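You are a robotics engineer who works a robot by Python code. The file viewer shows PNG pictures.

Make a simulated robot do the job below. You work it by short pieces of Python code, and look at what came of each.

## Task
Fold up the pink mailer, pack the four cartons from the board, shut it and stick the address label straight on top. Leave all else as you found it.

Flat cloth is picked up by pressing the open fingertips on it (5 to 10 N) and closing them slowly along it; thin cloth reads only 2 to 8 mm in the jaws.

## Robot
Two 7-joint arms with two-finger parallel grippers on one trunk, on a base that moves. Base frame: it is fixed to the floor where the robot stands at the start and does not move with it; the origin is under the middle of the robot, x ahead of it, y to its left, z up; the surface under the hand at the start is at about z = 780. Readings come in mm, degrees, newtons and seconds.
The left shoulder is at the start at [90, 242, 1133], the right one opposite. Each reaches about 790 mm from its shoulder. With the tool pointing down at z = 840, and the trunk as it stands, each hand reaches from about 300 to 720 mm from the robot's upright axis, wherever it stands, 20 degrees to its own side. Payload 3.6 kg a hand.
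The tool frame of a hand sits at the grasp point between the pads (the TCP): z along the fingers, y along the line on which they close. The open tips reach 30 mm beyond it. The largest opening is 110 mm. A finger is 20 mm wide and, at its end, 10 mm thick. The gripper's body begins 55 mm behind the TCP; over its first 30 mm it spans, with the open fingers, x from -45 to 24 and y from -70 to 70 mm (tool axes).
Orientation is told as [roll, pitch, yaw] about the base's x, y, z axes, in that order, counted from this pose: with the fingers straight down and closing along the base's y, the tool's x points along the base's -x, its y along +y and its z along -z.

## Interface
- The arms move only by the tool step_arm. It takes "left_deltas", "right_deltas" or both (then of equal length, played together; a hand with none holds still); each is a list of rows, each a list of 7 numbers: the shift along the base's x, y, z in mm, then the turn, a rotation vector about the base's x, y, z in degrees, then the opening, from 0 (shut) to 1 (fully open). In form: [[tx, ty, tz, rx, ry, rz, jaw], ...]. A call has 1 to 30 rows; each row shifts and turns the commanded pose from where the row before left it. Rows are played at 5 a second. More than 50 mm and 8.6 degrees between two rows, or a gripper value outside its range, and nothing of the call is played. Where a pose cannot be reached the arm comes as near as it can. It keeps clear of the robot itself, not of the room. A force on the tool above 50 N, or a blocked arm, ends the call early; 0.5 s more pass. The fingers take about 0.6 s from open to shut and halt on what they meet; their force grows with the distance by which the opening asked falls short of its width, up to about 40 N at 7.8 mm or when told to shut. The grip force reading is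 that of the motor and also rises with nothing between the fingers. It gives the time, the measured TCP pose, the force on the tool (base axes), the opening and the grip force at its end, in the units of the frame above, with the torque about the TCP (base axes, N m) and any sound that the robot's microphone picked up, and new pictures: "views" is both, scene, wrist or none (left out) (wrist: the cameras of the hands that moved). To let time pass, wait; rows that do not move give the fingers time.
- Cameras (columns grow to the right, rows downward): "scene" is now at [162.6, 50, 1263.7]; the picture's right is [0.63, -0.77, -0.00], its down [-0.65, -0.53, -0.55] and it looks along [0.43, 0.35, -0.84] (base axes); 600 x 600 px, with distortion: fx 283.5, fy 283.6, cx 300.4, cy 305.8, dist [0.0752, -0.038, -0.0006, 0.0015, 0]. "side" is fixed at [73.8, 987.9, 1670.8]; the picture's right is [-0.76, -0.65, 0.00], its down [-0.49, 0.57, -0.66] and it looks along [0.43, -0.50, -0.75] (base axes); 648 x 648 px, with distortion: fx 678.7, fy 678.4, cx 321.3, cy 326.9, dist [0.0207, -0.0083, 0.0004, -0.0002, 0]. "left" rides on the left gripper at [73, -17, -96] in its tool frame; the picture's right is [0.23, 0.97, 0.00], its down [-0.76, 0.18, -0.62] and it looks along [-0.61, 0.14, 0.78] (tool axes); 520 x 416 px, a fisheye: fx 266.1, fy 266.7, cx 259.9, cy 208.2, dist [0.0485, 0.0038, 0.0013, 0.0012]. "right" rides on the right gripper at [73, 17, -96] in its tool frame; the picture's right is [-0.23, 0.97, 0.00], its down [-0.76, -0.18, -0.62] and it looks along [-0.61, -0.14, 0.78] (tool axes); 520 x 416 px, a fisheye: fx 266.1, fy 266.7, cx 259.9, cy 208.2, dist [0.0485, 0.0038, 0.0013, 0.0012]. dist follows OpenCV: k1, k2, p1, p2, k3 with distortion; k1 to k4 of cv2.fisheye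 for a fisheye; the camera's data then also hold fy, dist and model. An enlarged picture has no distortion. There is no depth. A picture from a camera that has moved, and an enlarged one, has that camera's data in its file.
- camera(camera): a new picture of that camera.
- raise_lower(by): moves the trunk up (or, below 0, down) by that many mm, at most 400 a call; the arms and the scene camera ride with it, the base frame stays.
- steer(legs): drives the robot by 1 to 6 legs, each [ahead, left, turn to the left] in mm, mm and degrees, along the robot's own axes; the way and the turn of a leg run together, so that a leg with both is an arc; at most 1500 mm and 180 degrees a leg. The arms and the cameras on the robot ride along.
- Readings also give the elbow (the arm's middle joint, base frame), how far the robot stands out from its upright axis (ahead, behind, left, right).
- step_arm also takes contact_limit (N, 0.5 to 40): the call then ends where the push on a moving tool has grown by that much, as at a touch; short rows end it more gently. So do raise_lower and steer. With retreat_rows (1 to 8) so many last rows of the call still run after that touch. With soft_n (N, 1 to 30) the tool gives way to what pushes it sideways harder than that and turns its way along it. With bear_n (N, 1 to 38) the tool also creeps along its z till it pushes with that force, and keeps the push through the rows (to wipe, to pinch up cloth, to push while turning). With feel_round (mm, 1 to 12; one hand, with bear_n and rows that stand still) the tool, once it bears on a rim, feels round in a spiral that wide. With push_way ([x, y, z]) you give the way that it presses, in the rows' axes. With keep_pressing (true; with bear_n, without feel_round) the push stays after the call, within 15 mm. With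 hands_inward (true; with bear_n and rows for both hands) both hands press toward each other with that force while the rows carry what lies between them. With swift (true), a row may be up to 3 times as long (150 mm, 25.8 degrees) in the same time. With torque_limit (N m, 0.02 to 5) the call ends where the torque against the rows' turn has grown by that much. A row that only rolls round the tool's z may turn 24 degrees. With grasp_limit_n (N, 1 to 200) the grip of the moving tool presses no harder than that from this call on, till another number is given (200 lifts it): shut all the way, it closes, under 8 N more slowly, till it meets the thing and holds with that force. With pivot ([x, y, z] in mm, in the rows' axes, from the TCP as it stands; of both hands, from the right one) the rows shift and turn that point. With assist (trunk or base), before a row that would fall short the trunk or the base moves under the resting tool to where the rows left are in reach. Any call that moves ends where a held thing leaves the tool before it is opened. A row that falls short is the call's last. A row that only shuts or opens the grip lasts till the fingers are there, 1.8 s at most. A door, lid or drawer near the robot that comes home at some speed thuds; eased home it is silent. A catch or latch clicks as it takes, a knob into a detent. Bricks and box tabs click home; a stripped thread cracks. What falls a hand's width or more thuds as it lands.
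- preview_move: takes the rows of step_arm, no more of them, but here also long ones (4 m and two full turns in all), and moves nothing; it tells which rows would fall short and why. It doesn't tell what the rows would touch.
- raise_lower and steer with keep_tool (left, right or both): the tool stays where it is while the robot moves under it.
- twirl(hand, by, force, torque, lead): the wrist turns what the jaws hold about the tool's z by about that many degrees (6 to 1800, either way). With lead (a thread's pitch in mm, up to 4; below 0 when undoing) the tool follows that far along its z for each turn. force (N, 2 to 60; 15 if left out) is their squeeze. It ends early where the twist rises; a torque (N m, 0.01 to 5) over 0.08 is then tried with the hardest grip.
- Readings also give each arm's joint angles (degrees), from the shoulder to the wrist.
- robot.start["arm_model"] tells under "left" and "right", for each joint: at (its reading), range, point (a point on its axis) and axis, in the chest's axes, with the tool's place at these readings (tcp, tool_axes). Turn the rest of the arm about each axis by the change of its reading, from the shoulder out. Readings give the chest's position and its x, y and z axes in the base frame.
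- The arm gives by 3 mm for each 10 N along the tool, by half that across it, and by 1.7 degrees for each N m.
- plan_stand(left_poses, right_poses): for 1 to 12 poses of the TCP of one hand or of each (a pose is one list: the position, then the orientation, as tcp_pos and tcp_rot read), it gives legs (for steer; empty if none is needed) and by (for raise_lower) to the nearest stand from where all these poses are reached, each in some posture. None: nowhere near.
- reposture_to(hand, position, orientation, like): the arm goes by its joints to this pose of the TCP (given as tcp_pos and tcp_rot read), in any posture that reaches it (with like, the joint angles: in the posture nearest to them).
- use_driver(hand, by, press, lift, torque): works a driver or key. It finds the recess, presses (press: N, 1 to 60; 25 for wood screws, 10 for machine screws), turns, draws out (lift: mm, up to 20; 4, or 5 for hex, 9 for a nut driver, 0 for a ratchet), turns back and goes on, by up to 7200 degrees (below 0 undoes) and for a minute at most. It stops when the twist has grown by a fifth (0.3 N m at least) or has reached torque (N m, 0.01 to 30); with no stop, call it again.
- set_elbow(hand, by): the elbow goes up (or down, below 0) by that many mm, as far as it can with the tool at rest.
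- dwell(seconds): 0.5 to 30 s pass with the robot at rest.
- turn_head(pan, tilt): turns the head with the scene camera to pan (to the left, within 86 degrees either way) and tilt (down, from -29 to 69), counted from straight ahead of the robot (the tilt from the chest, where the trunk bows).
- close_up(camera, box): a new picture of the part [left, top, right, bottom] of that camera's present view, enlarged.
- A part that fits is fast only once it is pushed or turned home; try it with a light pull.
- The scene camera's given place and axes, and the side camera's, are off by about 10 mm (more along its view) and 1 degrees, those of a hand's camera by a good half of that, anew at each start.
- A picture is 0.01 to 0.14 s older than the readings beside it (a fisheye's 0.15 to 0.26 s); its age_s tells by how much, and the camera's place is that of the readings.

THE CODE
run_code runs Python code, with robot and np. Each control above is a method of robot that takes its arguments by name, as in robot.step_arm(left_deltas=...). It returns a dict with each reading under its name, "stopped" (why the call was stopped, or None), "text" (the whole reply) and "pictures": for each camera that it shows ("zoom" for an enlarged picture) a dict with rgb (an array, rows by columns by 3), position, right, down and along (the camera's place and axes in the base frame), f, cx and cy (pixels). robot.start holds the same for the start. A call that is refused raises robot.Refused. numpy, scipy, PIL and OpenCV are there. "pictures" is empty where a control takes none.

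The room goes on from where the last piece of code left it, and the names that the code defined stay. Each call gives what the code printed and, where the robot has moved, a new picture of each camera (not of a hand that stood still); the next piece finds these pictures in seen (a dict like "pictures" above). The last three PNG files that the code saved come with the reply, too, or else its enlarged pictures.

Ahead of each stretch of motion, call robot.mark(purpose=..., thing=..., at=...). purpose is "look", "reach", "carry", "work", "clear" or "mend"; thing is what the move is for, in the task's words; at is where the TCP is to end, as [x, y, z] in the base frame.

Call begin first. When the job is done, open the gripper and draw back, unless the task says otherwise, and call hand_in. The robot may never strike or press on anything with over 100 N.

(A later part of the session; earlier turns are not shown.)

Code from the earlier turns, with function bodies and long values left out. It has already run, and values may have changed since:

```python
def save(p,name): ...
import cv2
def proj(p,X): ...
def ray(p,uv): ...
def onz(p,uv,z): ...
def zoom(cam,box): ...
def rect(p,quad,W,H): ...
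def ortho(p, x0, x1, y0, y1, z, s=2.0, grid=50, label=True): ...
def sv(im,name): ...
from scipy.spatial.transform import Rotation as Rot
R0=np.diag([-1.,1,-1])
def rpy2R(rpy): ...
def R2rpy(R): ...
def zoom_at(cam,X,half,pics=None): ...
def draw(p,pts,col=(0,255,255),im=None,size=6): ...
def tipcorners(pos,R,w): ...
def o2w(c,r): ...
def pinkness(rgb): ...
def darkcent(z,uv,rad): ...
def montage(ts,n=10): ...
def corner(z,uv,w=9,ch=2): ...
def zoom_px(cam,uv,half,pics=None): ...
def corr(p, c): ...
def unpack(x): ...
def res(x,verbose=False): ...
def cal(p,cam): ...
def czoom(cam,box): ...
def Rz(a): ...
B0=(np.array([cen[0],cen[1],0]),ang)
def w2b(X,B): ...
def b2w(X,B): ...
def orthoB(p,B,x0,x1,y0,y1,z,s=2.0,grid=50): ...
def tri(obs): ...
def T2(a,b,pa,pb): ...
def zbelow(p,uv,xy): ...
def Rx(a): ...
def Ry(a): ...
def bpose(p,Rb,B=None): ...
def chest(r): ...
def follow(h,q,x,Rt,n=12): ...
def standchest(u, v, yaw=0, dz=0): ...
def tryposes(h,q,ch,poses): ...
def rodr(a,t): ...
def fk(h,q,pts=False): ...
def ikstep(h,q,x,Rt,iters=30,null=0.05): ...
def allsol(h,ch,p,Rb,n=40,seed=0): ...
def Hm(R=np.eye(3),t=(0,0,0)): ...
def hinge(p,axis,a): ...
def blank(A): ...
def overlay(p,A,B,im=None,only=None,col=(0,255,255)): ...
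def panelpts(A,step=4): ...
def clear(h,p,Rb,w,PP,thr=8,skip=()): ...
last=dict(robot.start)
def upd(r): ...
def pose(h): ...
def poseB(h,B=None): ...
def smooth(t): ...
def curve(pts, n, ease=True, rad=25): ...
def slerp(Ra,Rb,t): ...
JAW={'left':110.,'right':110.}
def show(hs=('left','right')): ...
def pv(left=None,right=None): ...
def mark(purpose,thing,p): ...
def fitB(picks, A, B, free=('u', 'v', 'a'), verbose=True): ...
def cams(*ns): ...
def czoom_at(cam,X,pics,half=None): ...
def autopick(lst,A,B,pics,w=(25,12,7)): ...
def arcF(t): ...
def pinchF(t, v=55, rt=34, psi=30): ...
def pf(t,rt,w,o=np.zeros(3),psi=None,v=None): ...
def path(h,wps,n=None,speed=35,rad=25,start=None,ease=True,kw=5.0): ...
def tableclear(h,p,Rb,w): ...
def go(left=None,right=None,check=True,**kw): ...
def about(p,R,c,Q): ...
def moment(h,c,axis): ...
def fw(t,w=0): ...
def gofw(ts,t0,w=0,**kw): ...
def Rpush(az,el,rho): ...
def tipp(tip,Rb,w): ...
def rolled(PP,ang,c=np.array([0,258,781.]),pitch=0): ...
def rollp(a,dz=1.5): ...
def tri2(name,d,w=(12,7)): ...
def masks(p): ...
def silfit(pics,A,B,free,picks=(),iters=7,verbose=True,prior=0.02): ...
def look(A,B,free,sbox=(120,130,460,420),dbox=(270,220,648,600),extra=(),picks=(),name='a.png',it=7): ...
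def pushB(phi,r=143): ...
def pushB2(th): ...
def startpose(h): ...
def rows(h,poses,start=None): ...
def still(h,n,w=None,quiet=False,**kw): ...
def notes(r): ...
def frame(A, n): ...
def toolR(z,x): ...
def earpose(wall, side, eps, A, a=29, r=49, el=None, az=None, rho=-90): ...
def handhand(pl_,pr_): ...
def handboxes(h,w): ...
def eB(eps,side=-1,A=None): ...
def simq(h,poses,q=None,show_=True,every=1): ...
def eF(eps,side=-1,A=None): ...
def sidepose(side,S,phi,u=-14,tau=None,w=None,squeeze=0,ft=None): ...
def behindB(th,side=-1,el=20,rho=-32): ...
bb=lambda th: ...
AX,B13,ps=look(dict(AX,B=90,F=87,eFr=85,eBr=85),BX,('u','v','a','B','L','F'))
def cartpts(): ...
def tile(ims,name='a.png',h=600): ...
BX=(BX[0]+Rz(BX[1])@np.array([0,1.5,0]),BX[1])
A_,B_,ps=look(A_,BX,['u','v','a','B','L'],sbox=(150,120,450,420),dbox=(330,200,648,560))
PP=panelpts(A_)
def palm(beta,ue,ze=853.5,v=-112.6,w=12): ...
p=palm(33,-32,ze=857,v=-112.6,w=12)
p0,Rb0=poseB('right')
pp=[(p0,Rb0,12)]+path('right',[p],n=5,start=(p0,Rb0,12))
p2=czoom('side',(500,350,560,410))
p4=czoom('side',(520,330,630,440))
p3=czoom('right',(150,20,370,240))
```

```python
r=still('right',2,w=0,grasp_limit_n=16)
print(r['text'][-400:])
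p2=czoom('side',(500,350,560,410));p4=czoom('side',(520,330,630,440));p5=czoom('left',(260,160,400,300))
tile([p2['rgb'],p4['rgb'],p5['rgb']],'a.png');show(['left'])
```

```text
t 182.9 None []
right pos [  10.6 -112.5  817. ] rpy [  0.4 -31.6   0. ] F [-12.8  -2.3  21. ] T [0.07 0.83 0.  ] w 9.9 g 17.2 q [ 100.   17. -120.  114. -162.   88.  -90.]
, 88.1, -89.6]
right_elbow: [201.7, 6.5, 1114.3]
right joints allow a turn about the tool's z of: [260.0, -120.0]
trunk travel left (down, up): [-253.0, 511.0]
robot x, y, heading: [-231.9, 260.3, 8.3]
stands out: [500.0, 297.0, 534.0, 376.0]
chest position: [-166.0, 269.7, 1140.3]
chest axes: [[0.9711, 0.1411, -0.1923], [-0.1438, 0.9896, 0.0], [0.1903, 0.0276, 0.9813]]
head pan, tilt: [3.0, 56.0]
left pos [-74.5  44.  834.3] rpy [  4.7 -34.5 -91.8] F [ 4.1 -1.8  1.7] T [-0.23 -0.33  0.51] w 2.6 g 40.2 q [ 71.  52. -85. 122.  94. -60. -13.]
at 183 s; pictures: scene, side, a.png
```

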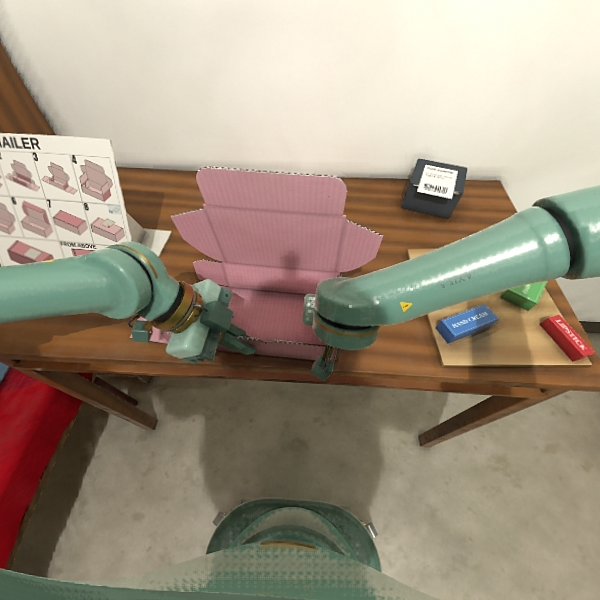

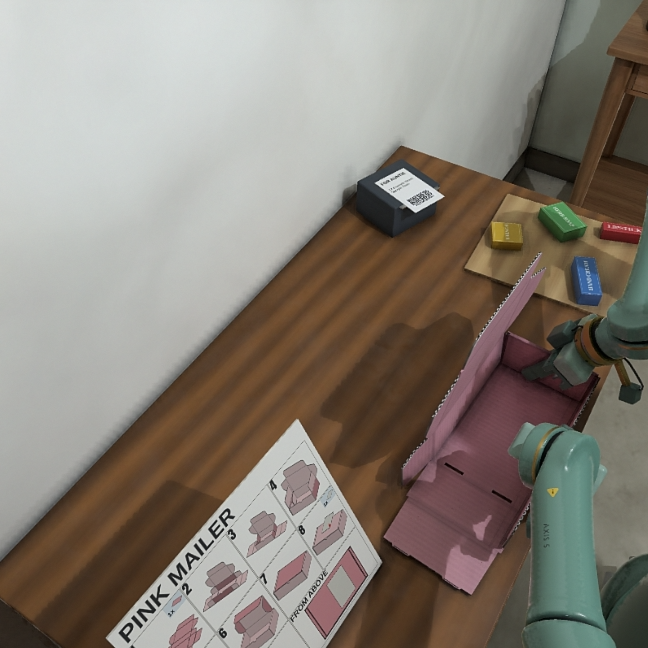

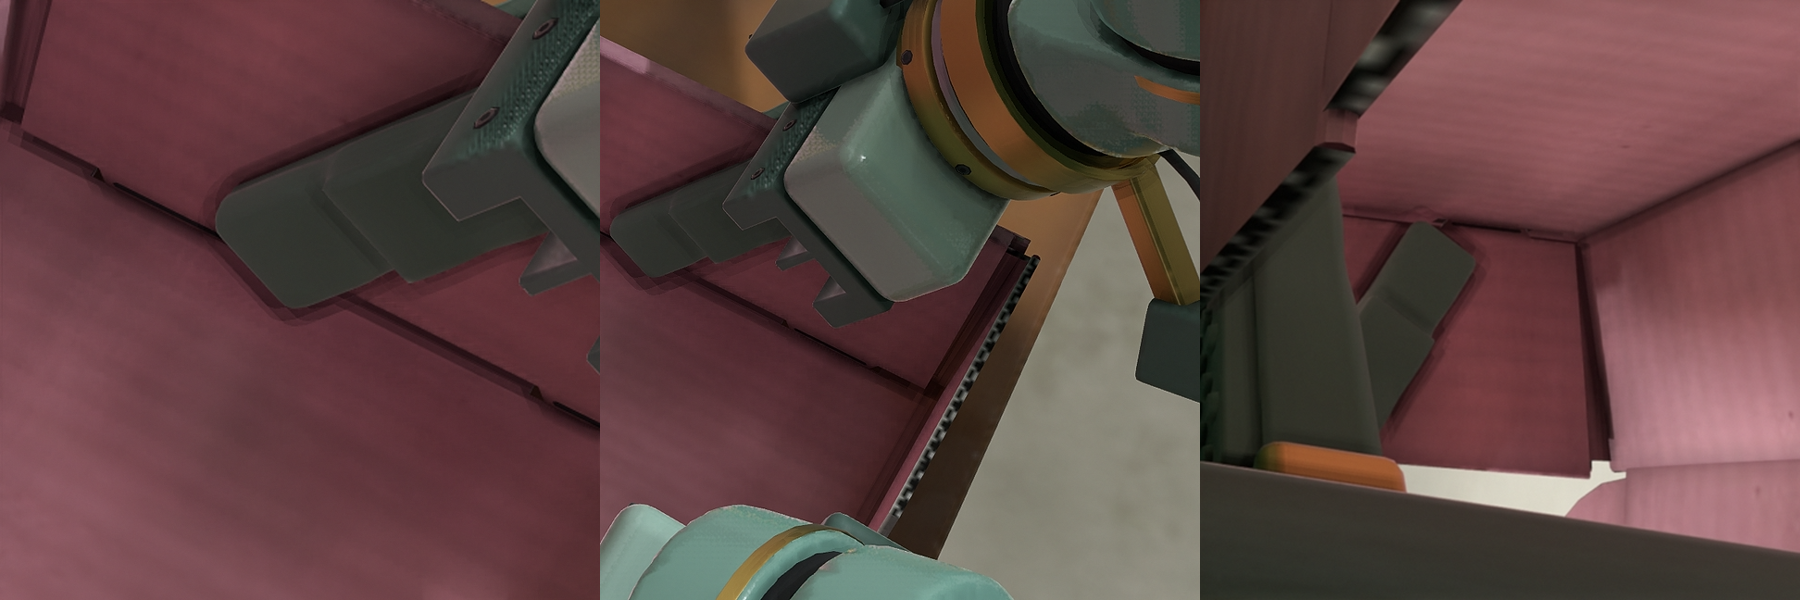

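```python
Q=Rz(BX[1]);d=Q@np.array([-2.5,0,0.5])
r=upd(robot.step_arm(right_deltas=[[*d,0,0,0,0]]*2+[[0,0,0,0,0,0,0]]*2,grasp_limit_n=34));print(r['stopped'],notes(r));show()
p2=czoom('side',(500,350,560,410));p4=czoom('side',(545,370,605,430));p5=czoom('left',(290,190,360,260))
tile([p2['rgb'],p4['rgb'],p5['rgb']],'a.png')
```

```text
None []
left pos [-74.1  44.  834.3] rpy [  4.5 -34.5 -91.7] F [ 1.8 -2.   3.7] T [ 0.58 -0.17  0.76] w 2.6 g 39.6 q [ 72.  52. -85. 122.  94. -60. -13.]
right pos [  10.7 -112.9  817. ] rpy [  0.1 -31.6   0.2] F [-2.5 -2.3 18.8] T [-0.08  0.23  0.13] w 9.1 g 28.8 q [ 100.   17. -120.  114. -162.   88.  -90.]
at 184 s; pictures: scene, side, a.png
```

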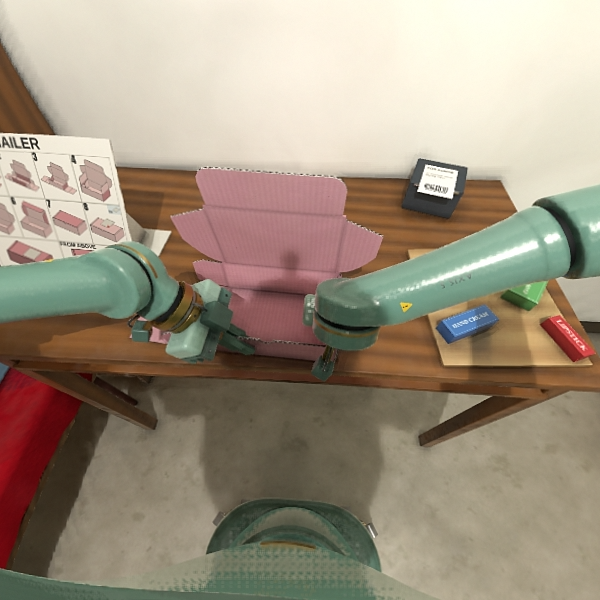

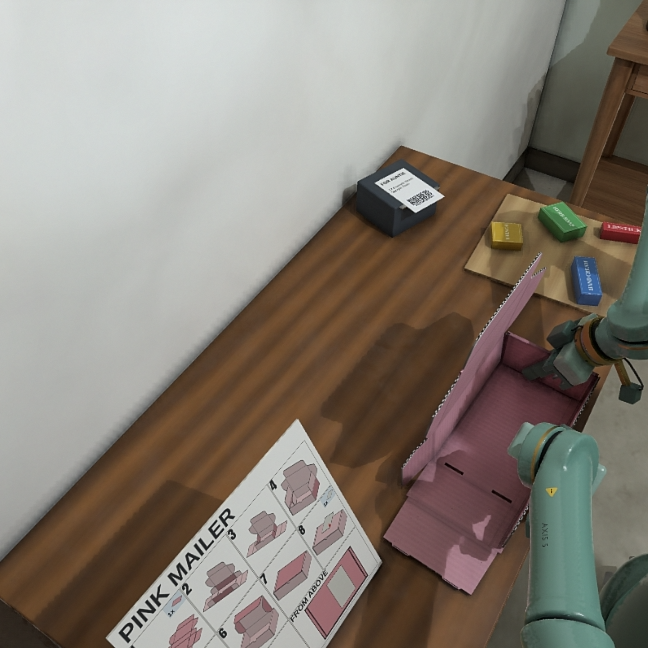

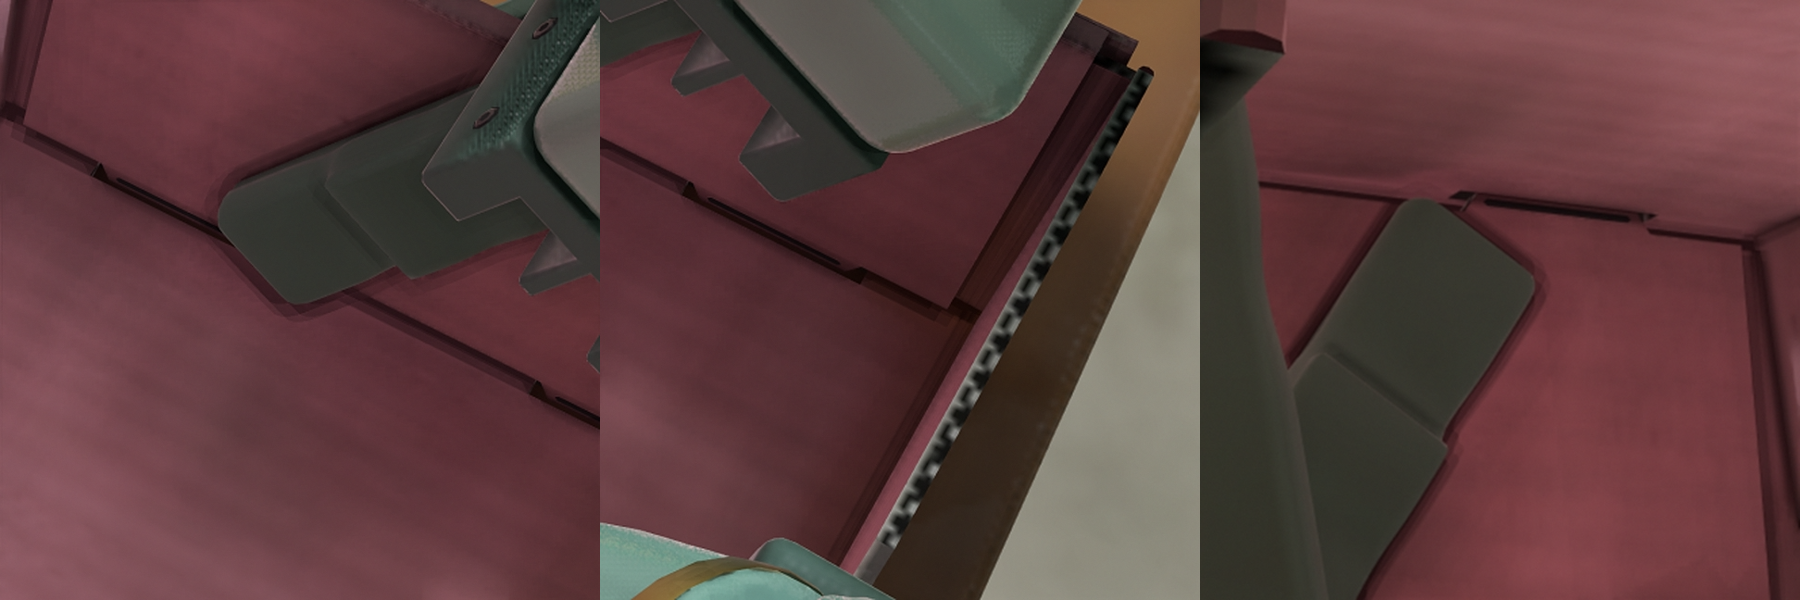

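```python
p3=czoom('right',(160,190,300,300));p6=czoom('left',(280,180,380,280));p7=czoom('side',(495,325,545,375));p8=czoom('left',(335,250,385,300))
def enh(im,g=2.0): 
    im=np.asarray(im).astype(float);lo=np.percentile(im,1);hi=np.percentile(im,97);return np.clip((im-lo)/(hi-lo),0,1)**0.8*255
tile([enh(p3['rgb']),enh(p6['rgb'])],'a.png');tile([enh(p7['rgb']),enh(p8['rgb'])],'b.png')
p9=czoom('side',(435,445,525,535));tile([enh(p9['rgb'])],'c.png')
```

```text
at 184 s; pictures: a.png, b.png, c.png
```

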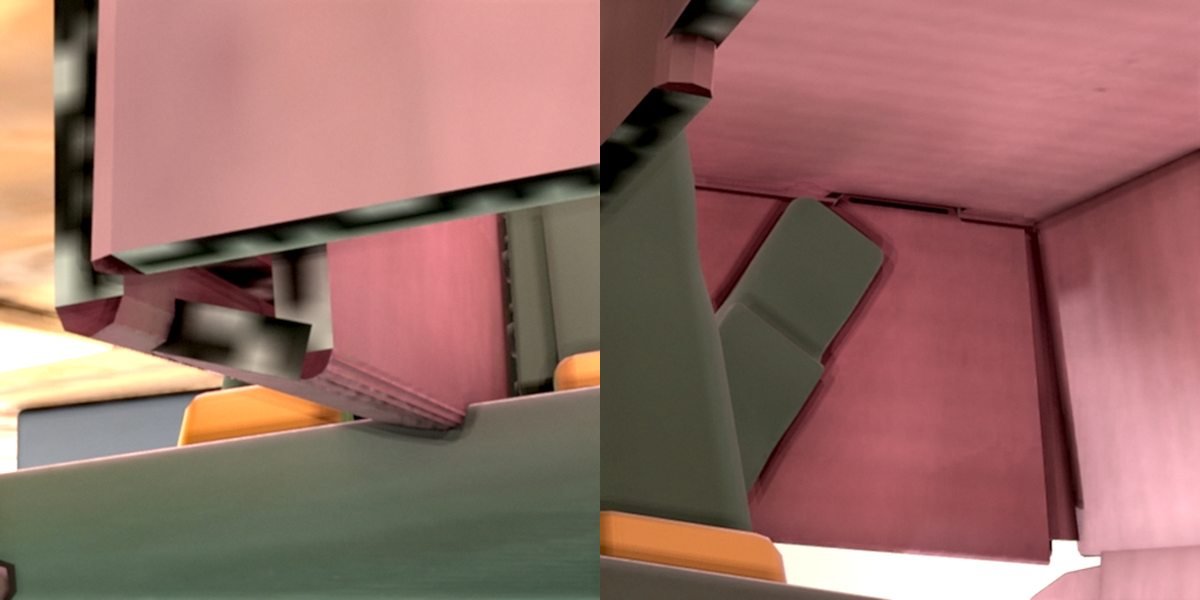

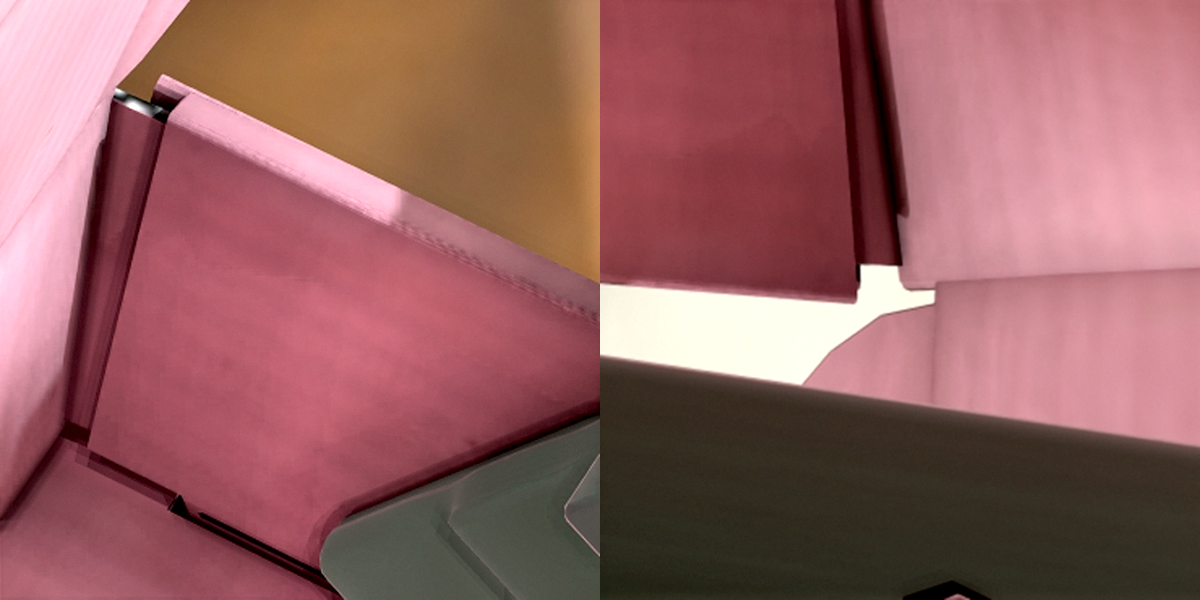

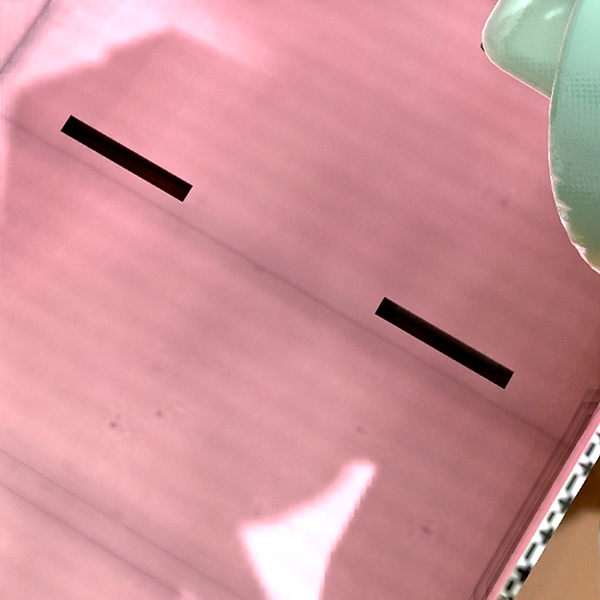

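```python
Q=Rz(BX[1]);JAW['right']=12.5
rw=[[*(Q@np.array(d)),0,0,0,w/110] for d,w in [((0,-1.5,0),0),((0,-1.5,0),12.5),((0,-1.2,0),12.5),((0,-1.0,0),12.5),((0,0,0),12.5),((0,0,0),12.5)]]
r=upd(robot.step_arm(right_deltas=rw));print(r['stopped'],notes(r));show()
p2=czoom('side',(500,350,560,410));p3=czoom('right',(160,190,300,300));p5=czoom('left',(290,190,360,260))
tile([enh(p2['rgb']),enh(p3['rgb']),enh(p5['rgb'])],'a.png')
```

```text
None []
left pos [-74.   44.3 833.4] rpy [  4.5 -34.5 -92. ] F [ 4.8 -3.1  2.8] T [-0.08 -0.23  0.45] w 2.6 g 40.3 q [ 72.  52. -85. 122.  94. -60. -13.]
right pos [  10.  -113.3  816.4] rpy [  0.4 -31.5  -0.2] F [-1.   9.9 15.7] T [-0.12  0.86 -0.32] w 12.6 g 1.5 q [ 100.   18. -120.  114. -162.   88.  -89.]
at 185 s; pictures: scene, right, side, a.png
```

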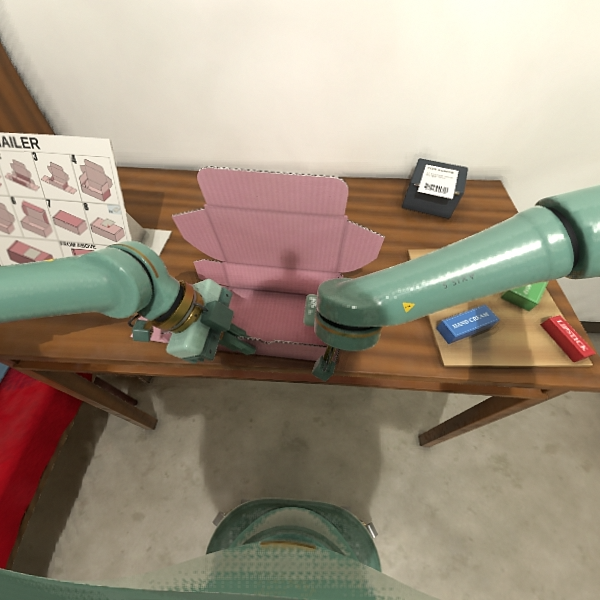

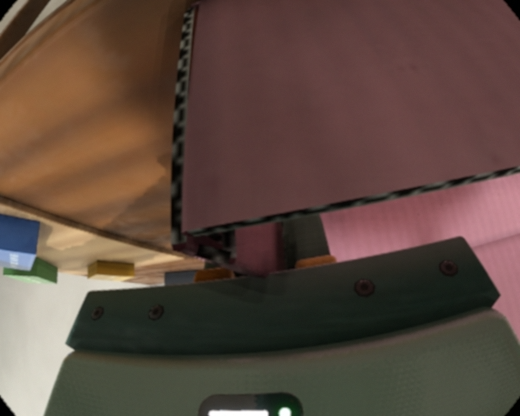

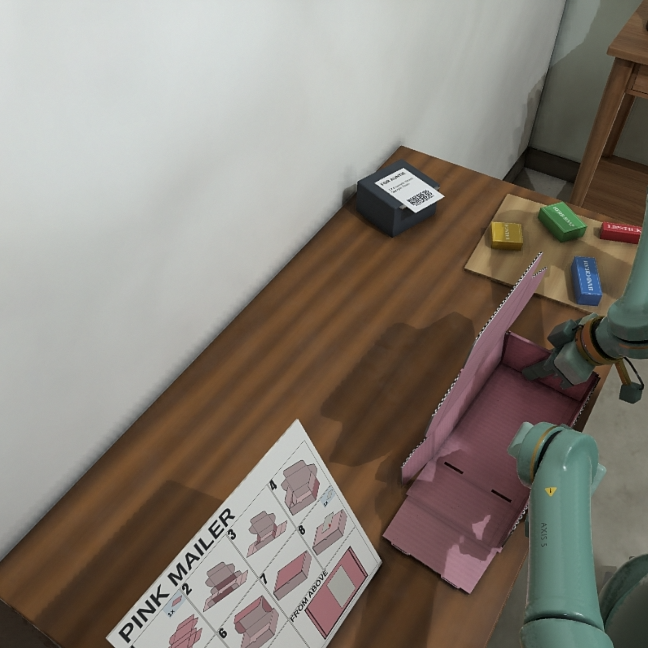

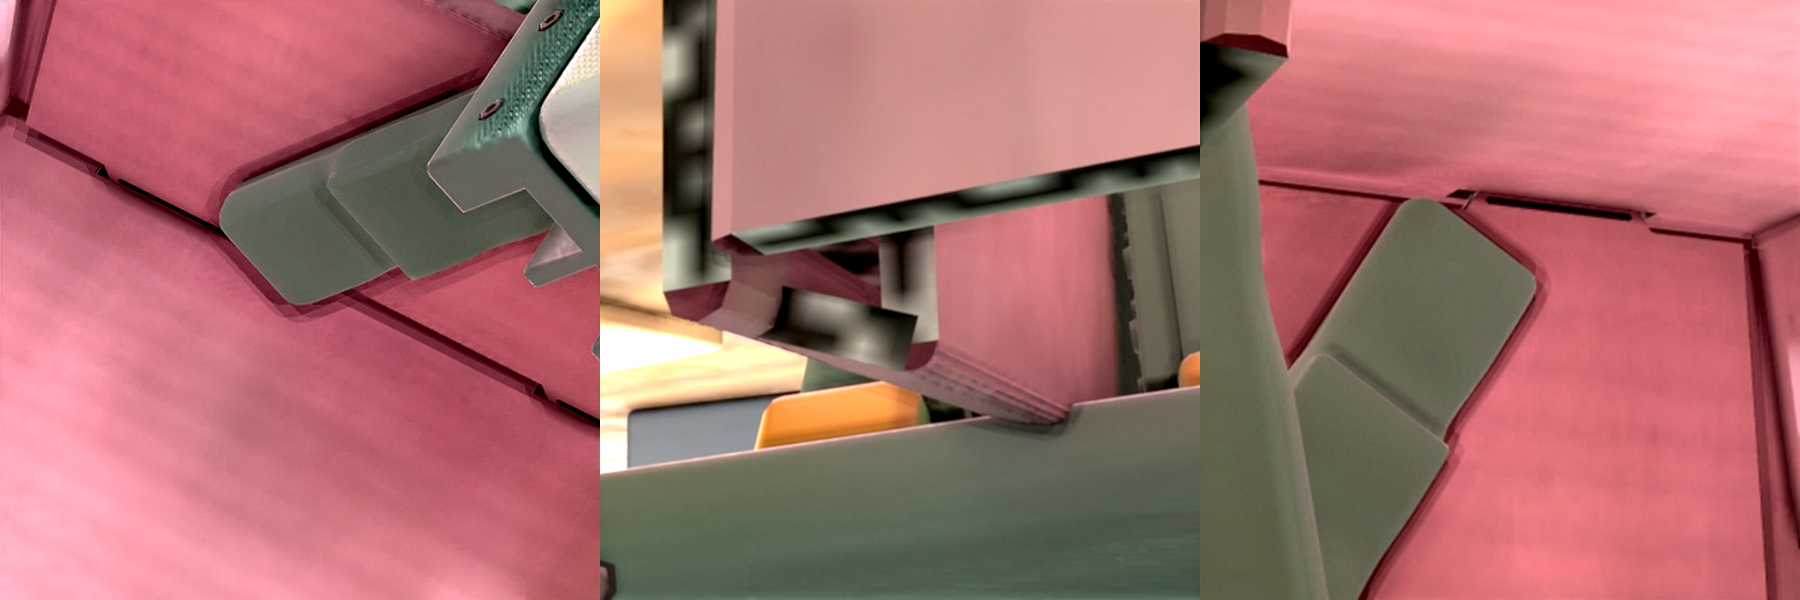

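```python
Q=Rz(BX[1])
rw=[[*(Q@np.array(d)),*(Q@np.array(a)),12.5/110] for d,a in [((0,-0.7,0),(-1.5,0,0))]*3+[((0,0,-1.5),(0,0,0))]*2+[((0,0,0),(0,0,0))]]
print(robot.preview_move(right_deltas=rw)['text'])
r=upd(robot.step_arm(right_deltas=rw));print(r['stopped'],notes(r));show()
p2=czoom('side',(500,350,560,410));p3=czoom('right',(160,190,300,300));p5=czoom('left',(290,190,360,260))
tile([enh(p2['rgb']),enh(p3['rgb']),enh(p5['rgb'])],'a.png')
```

```text
every row is in reach
None ['heard: click, click']
left pos [-74.1  44.  833.3] rpy [  4.6 -34.5 -92.1] F [ 5.8 -3.9  1.2] T [-0.14 -0.26  0.28] w 2.6 g 40.3 q [ 72.  52. -85. 122.  94. -60. -13.]
right pos [   9.4 -114.9  817.3] rpy [ -3.6 -31.4   2.5] F [-1.  8. 22.] T [0.54 0.87 0.27] w 13.6 g 5.0 q [ 101.   15. -121.  113. -161.   90.  -91.]
at 187 s; pictures: scene, right, side, a.png
```

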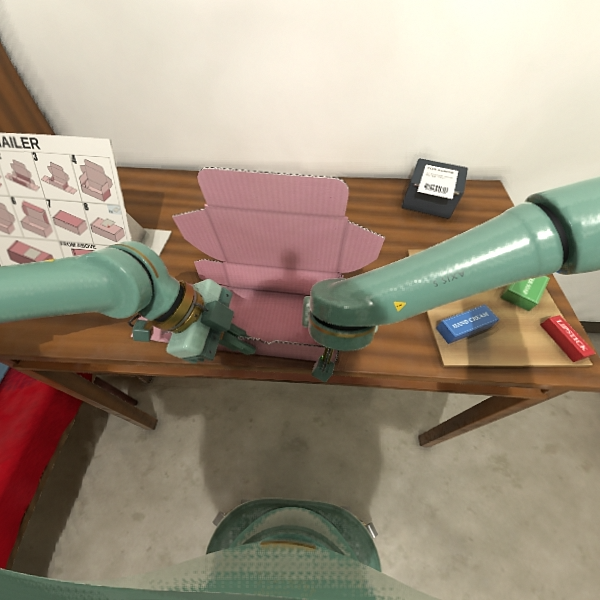

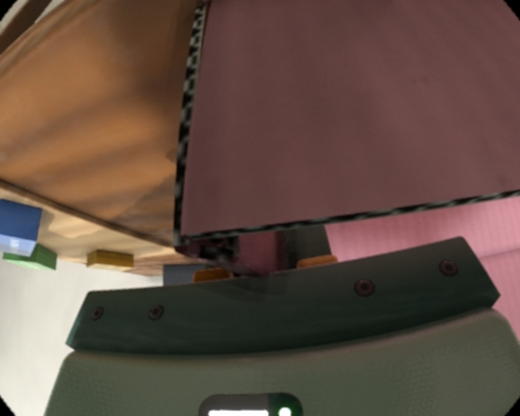

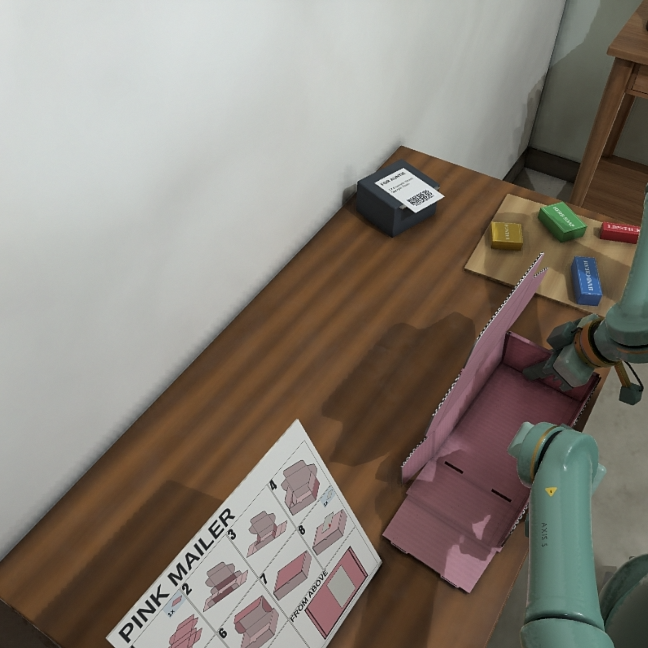

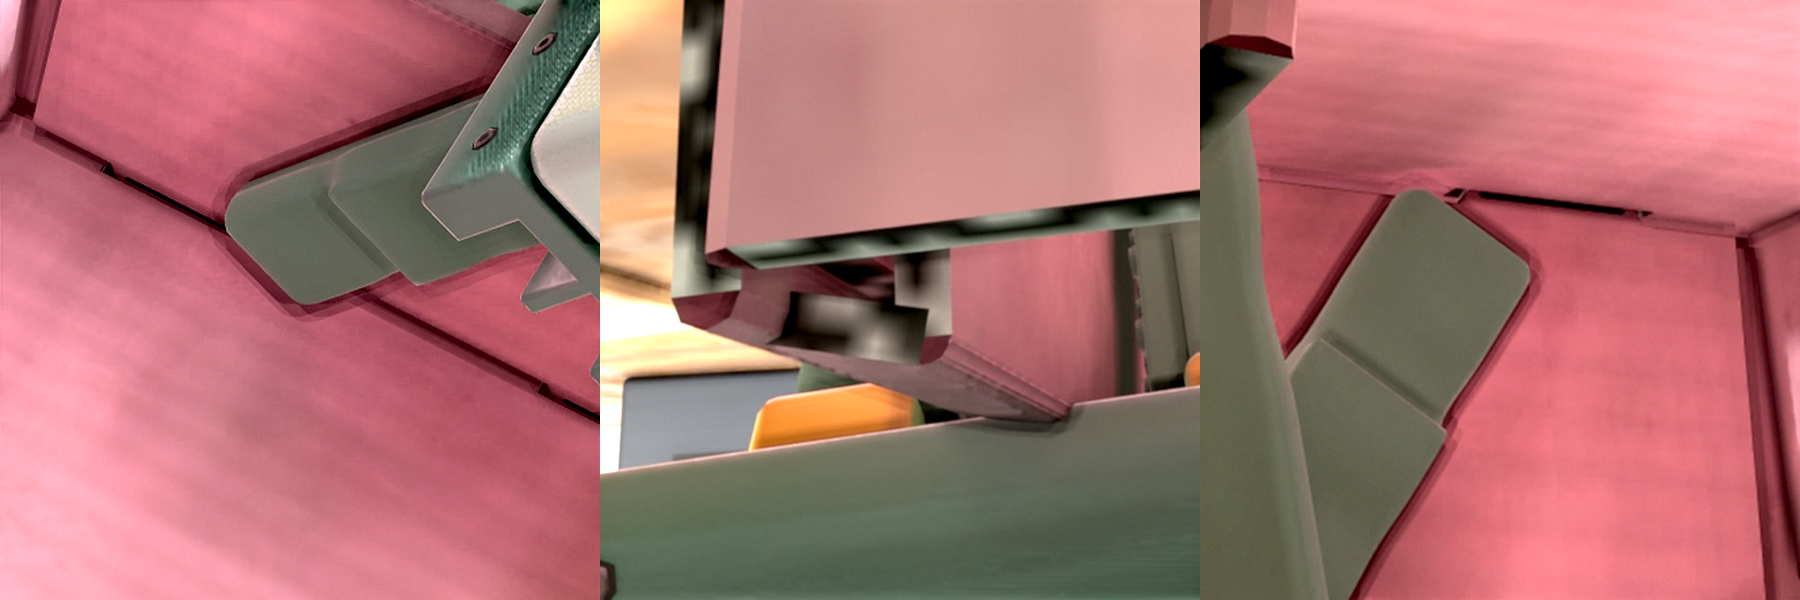

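```python
Q=Rz(BX[1]);JAW['right']=16
mark('clear','right side wall of the pink mailer',(5,-113.5,830))
rw=[[*(Q@np.array(d)),*(Q@np.array(a)),w/110] for d,a,w in [((0,3,5),(2.5,0,0),12.5),((-1,3,7),(2,2,0),16),((-2,0,5),(0,5,0),16),((-2,0,4),(0,5,0),16)]]
r=upd(robot.step_arm(right_deltas=rw));print(r['stopped'],notes(r));show()
p2=czoom('side',(500,340,620,460));p3=czoom('right',(140,60,340,260));p5=czoom('left',(280,180,380,280))
tile([enh(p2['rgb']),enh(p3['rgb']),enh(p5['rgb'])],'b.png')
A_.update(Mr=82,Ir=99)
A_,B_,ps=look(A_,BX,['u','v','a','B','L'],sbox=(150,120,450,420),dbox=(330,200,648,560));print(w2b(B_[0],BX),B_[1]-BX[1])
```

```text
None []
left pos [-75.5  45.3 835.5] rpy [  4.  -34.6 -92.1] F [0.1 0.3 3.8] T [-0.21 -0.18  0.02] w 2.6 g 40.0 q [ 72.  52. -85. 122.  95. -61. -14.]
right pos [   6.2 -112.7  829.4] rpy [  0.2 -20.4  -0.2] F [ 0.2 -0.1  0.3] T [0.02 0.01 0.02] w 15.7 g 0.1 q [ 101.   20. -115.  112. -145.   85.  -99.]
fit {'u': -0.2, 'v': -1.6, 'a': 0.1, 'B': 83.6, 'L': 13.7} sd [0.1 0.2 0.  0.2 0.3] med 0.69 B in B0 [-86.3   6.    0. ] -4.23
[-0.18 -1.56  0.  ] 0.13535639877681493
at 188 s; pictures: scene, right, side, b.png, a.png
```

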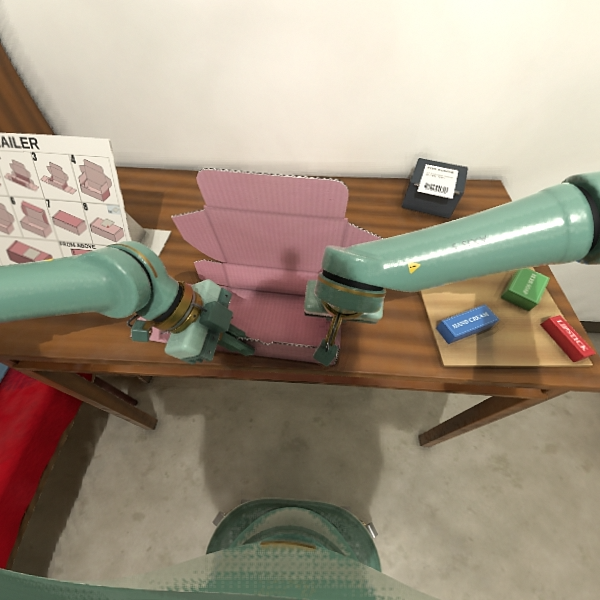

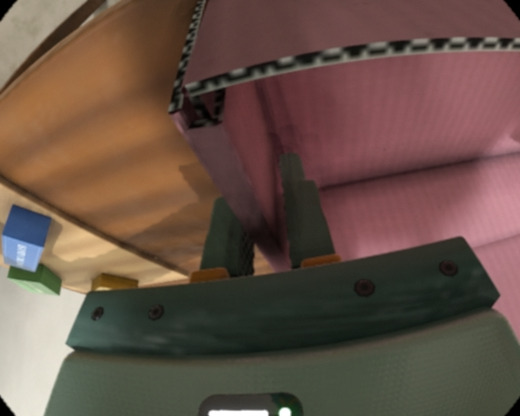

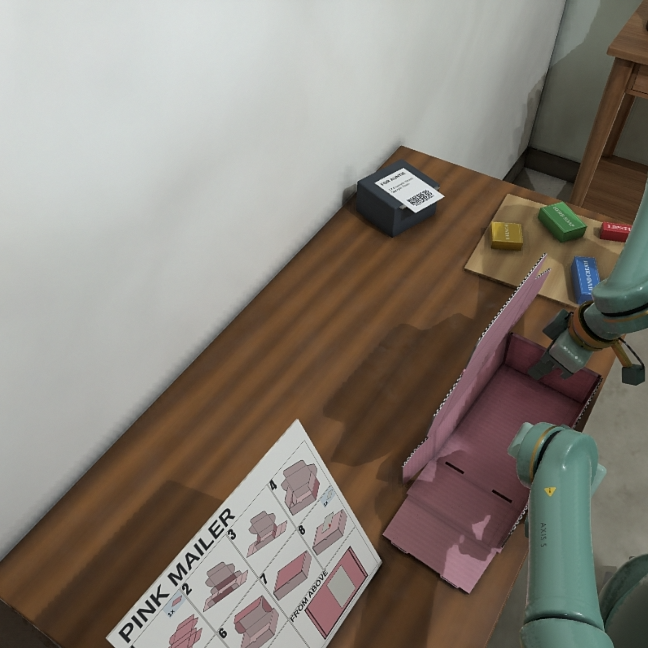

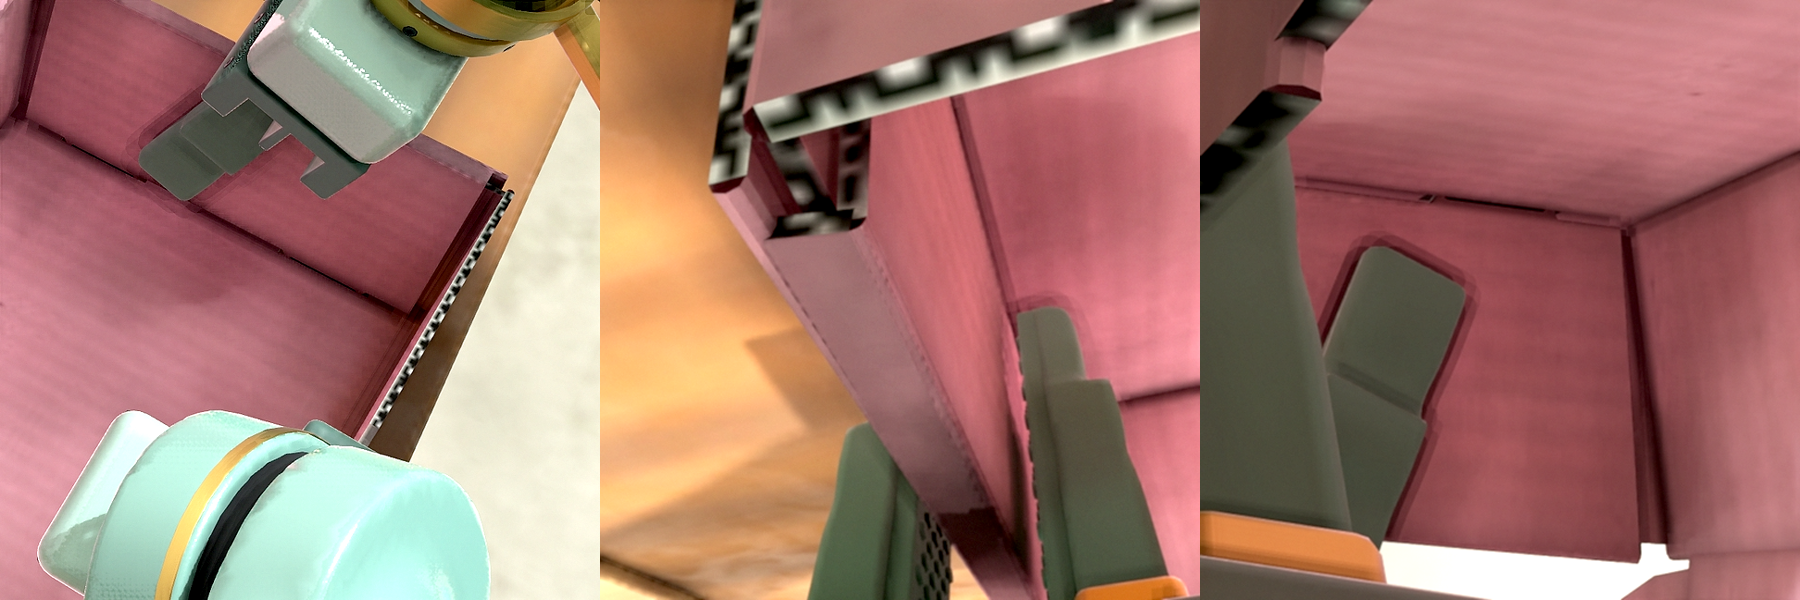

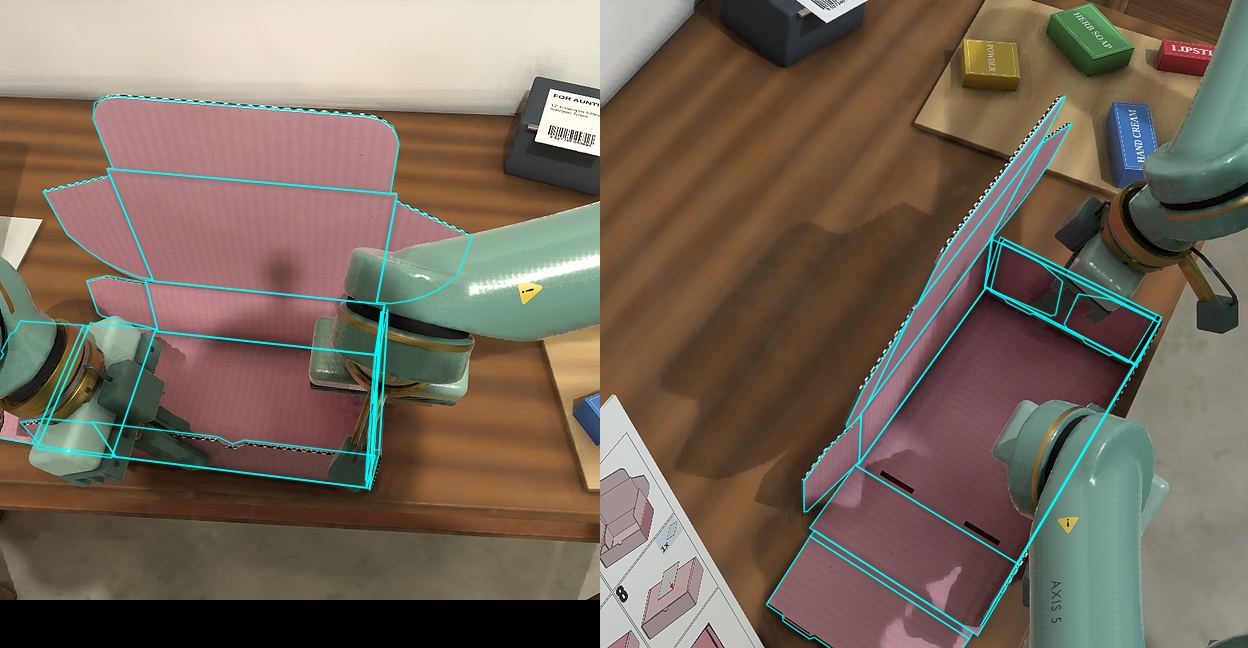

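```python
CARD=b2w(np.array([[-18,284,780],[111,284,1009],[111,700,1009],[-18,700,780.]]),B0)
BRD=b2w(np.array([[-160,-272,786.5],[150,-272,786.5]]),B0)
ims=[]
for p in (czoom('scene',(0,80,600,480)),czoom('side',(100,130,648,648))):
    im=np.ascontiguousarray(p['rgb']).astype(np.uint8)
    for P_ in (CARD,BRD): cv2.polylines(im,[np.round(proj(p,P_)).astype(np.int32)],True,(0,255,255),1,cv2.LINE_AA)
    ims.append(im)
tile(ims)
```

```text
at 188 s; pictures: a.png
```

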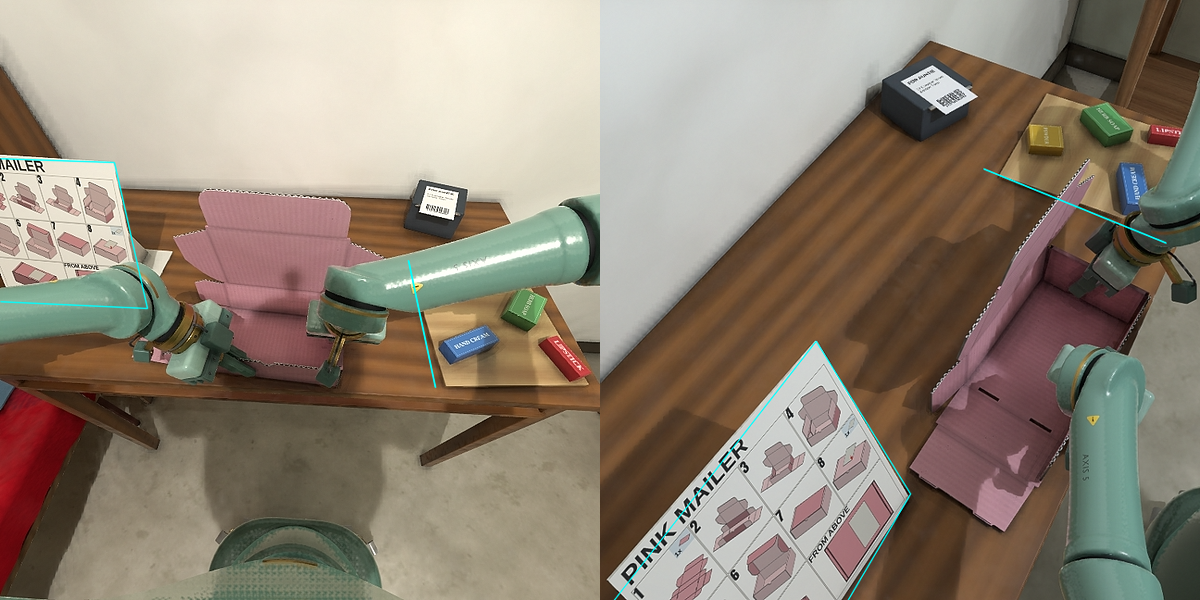

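```python
B15=B_;BT=(b2w(np.array([-74,-118,0.]),B0),B0[1]);BX=BT
def cardpts():
    c=w2b(CARD,BX);s,t=np.meshgrid(np.linspace(0,1,27),np.linspace(0,1,42));s=s.ravel()[:,None];t=t.ravel()[:,None]
    return c[0]*(1-s)*(1-t)+c[1]*s*(1-t)+c[2]*s*t+c[3]*(1-s)*t
def armclear(h,q,PP):
    cp,cR=chest(last);cp=w2b(cp,BX);cR=Rz(BX[1]).T@cR
    x,Rt,P_,Ax=fk(h,q,True);P_=P_@cR.T+cp;out={}
    for n,Q in PP.items():
        best=1e9
        for a,b,rad in ((P_[2],P_[3],62),(P_[3],P_[4],58),(P_[4],P_[5],58),(P_[5]-35*(cR@Ax[5]),P_[5]+35*(cR@Ax[5]),48)):
            t=np.clip((Q-a)@(b-a)/((b-a)@(b-a)),0,1);best=min(best,np.linalg.norm(Q-a-t[:,None]*(b-a),axis=1).min()-rad)
        out[n]=round(best)
    return out
def trace(h,poses,As,q=None,thr=8,ok=(),extra=None,every=1):
    q=np.array(q if q is not None else last[h+'_joint angles'],float);CD={'card':cardpts()}
    cp,cR=chest(last);cp=w2b(cp,BX);cR=Rz(BX[1]).T@cR
    for i,((p,Rb,w),A) in enumerate(zip(poses,As)):
        x=cR.T@(np.array(p)-cp);Rt=cR.T@Rb@R0;x0,Ra=fk(h,q);rv=Rot.from_matrix(Rt@Ra.T).as_rotvec();n=max(4,int(np.degrees(np.linalg.norm(rv))/3),int(np.linalg.norm(x-x0)/12))
        for s in np.arange(1,n+1)/n: q,ep,er=ikstep(h,q,x0+s*(x-x0),Rot.from_rotvec(rv*s).as_matrix()@Ra,iters=8,null=0.02)
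        if i%every: continue
        PP=dict(panelpts(A) if isinstance(A,dict) and not isinstance(next(iter(A.values())),np.ndarray) else A);PP.update(CD);PP.update(extra or {})
        cl=[c for c in clear(h,p,Rb,w,PP,thr=thr) if not(c[0] in ok and c[1][:3] in('tip','fin') and c[2]>-1.5)]
        ac={k:v for k,v in armclear(h,q,PP).items() if v<30}
        print(i,np.round(p),q.round(0).astype(int),*(['SHORT',round(ep,1),round(er,1)] if ep>1 or er>1 else []),cl,ac,'tb',tableclear(h,p,Rb,w)[0] if tableclear(h,p,Rb,w)[0]<12 else '')
    return q
A_.update(F=85,B=84,L=13.5,eBl=-9,eFl=0,dl=2,dr=7)
def eBL(eps): return earpose('B',1,eps,A_,a=np.interp(eps,[60,150],[29,23]),el=np.interp(eps,[0,60,120,165],[46,46,46,48]),az=np.interp(eps,[-10,40,100,165],[-4,6,25,49]),rho=np.interp(eps,[-10,60,130],[-55,-45,-30]))
def eFL(eps): return eF(eps,side=1,A=A_)
es=[-20,0,30,60,90,120,145,167]
q1=trace('left',[eFL(e) for e in es],[{**A_,'eFl':max(e,0)} for e in es],ok=('eFl',))
q2=trace('left',[eBL(e) for e in es],[{**A_,'eFl':88,'eBl':max(e,-9)} for e in es],ok=('eBl',),q=q1)
print(handhand(eBL(167),((6,-113,829.4),Ry(-20.4),8)),handhand(eFL(167),((6,-113,829.4),Ry(-20.4),8)))
trace('right',[((6,-112.2,829.4),Ry(-20.4),8)],[A_],ok=('Sr','Ir','Mr','eBr','eFr'),extra=cartpts())
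BX=B15
```

```text
0 [-107.  167.  831.] [ 67  49 -81 130  82 -74 142] [] {} tb 
1 [-91. 175. 833.] [ 68  50 -80 127  86 -73 136] [] {} tb 
2 [-63. 176. 834.] [ 69  48 -79 120  93 -70 122] [] {} tb 
3 [-37. 162. 836.] [ 70  44 -77 112 100 -71 111] [] {} tb 
4 [-23. 140. 837.] [ 71  39 -77 105 105 -73 105] [] {} tb 
5 [-22. 115. 837.] [ 72  34 -78 101 107 -75 101] [] {'dl': 14} tb 
6 [-32.  94. 836.] [ 73  30 -79 100 108 -77 100] [] {'dl': 1} tb 
7 [-46.  82. 835.] [ 73  29 -80 101 108 -78 100] [] {'dl': 5} tb 
0 [106. 174. 829.] [ 72  28 -69  65 128 -78  96] [('dl', 'cam', 2.3)] {} tb 
1 [ 91. 182. 830.] [ 70  33 -68  73 125 -75  98] [('eBl', 'fin+', -2.4), ('dl', 'cam', 4.0)] {} tb 
2 [ 61. 182. 833.] [ 67  39 -68  87 116 -67 104] [] {} tb 
3 [ 33. 166. 836.] [ 65  43 -70 100 101 -57 117] [] {} tb 
4 [ 18. 143. 835.] [ 63  42 -72 108  82 -54 133] [] {} tb 
5 [ 16. 114. 833.] [ 60  37 -71 111  64 -59 151] [('eFl', 'fin+', 3.2)] {} tb 
6 [ 25.  92. 830.] [ 57  30 -69 110  56 -69 164] [('eFl', 'rail', -3.5)] {} tb 
7 [ 39.  80. 829.] [ 54  24 -64 107  51 -77 171] [('eFl', 'rail', -9.0), ('eFl', 'body', -0.5), ('dl', 'rail', 6.5)] {} tb 
(78.7, 'cam', 'body') (112.1, 'rail', 'body')
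0 [   6. -112.  829.] [ 105   42 -121  117 -143   72 -112] [] {} tb
at 188 s; pictures: none, as the robot has not moved
```

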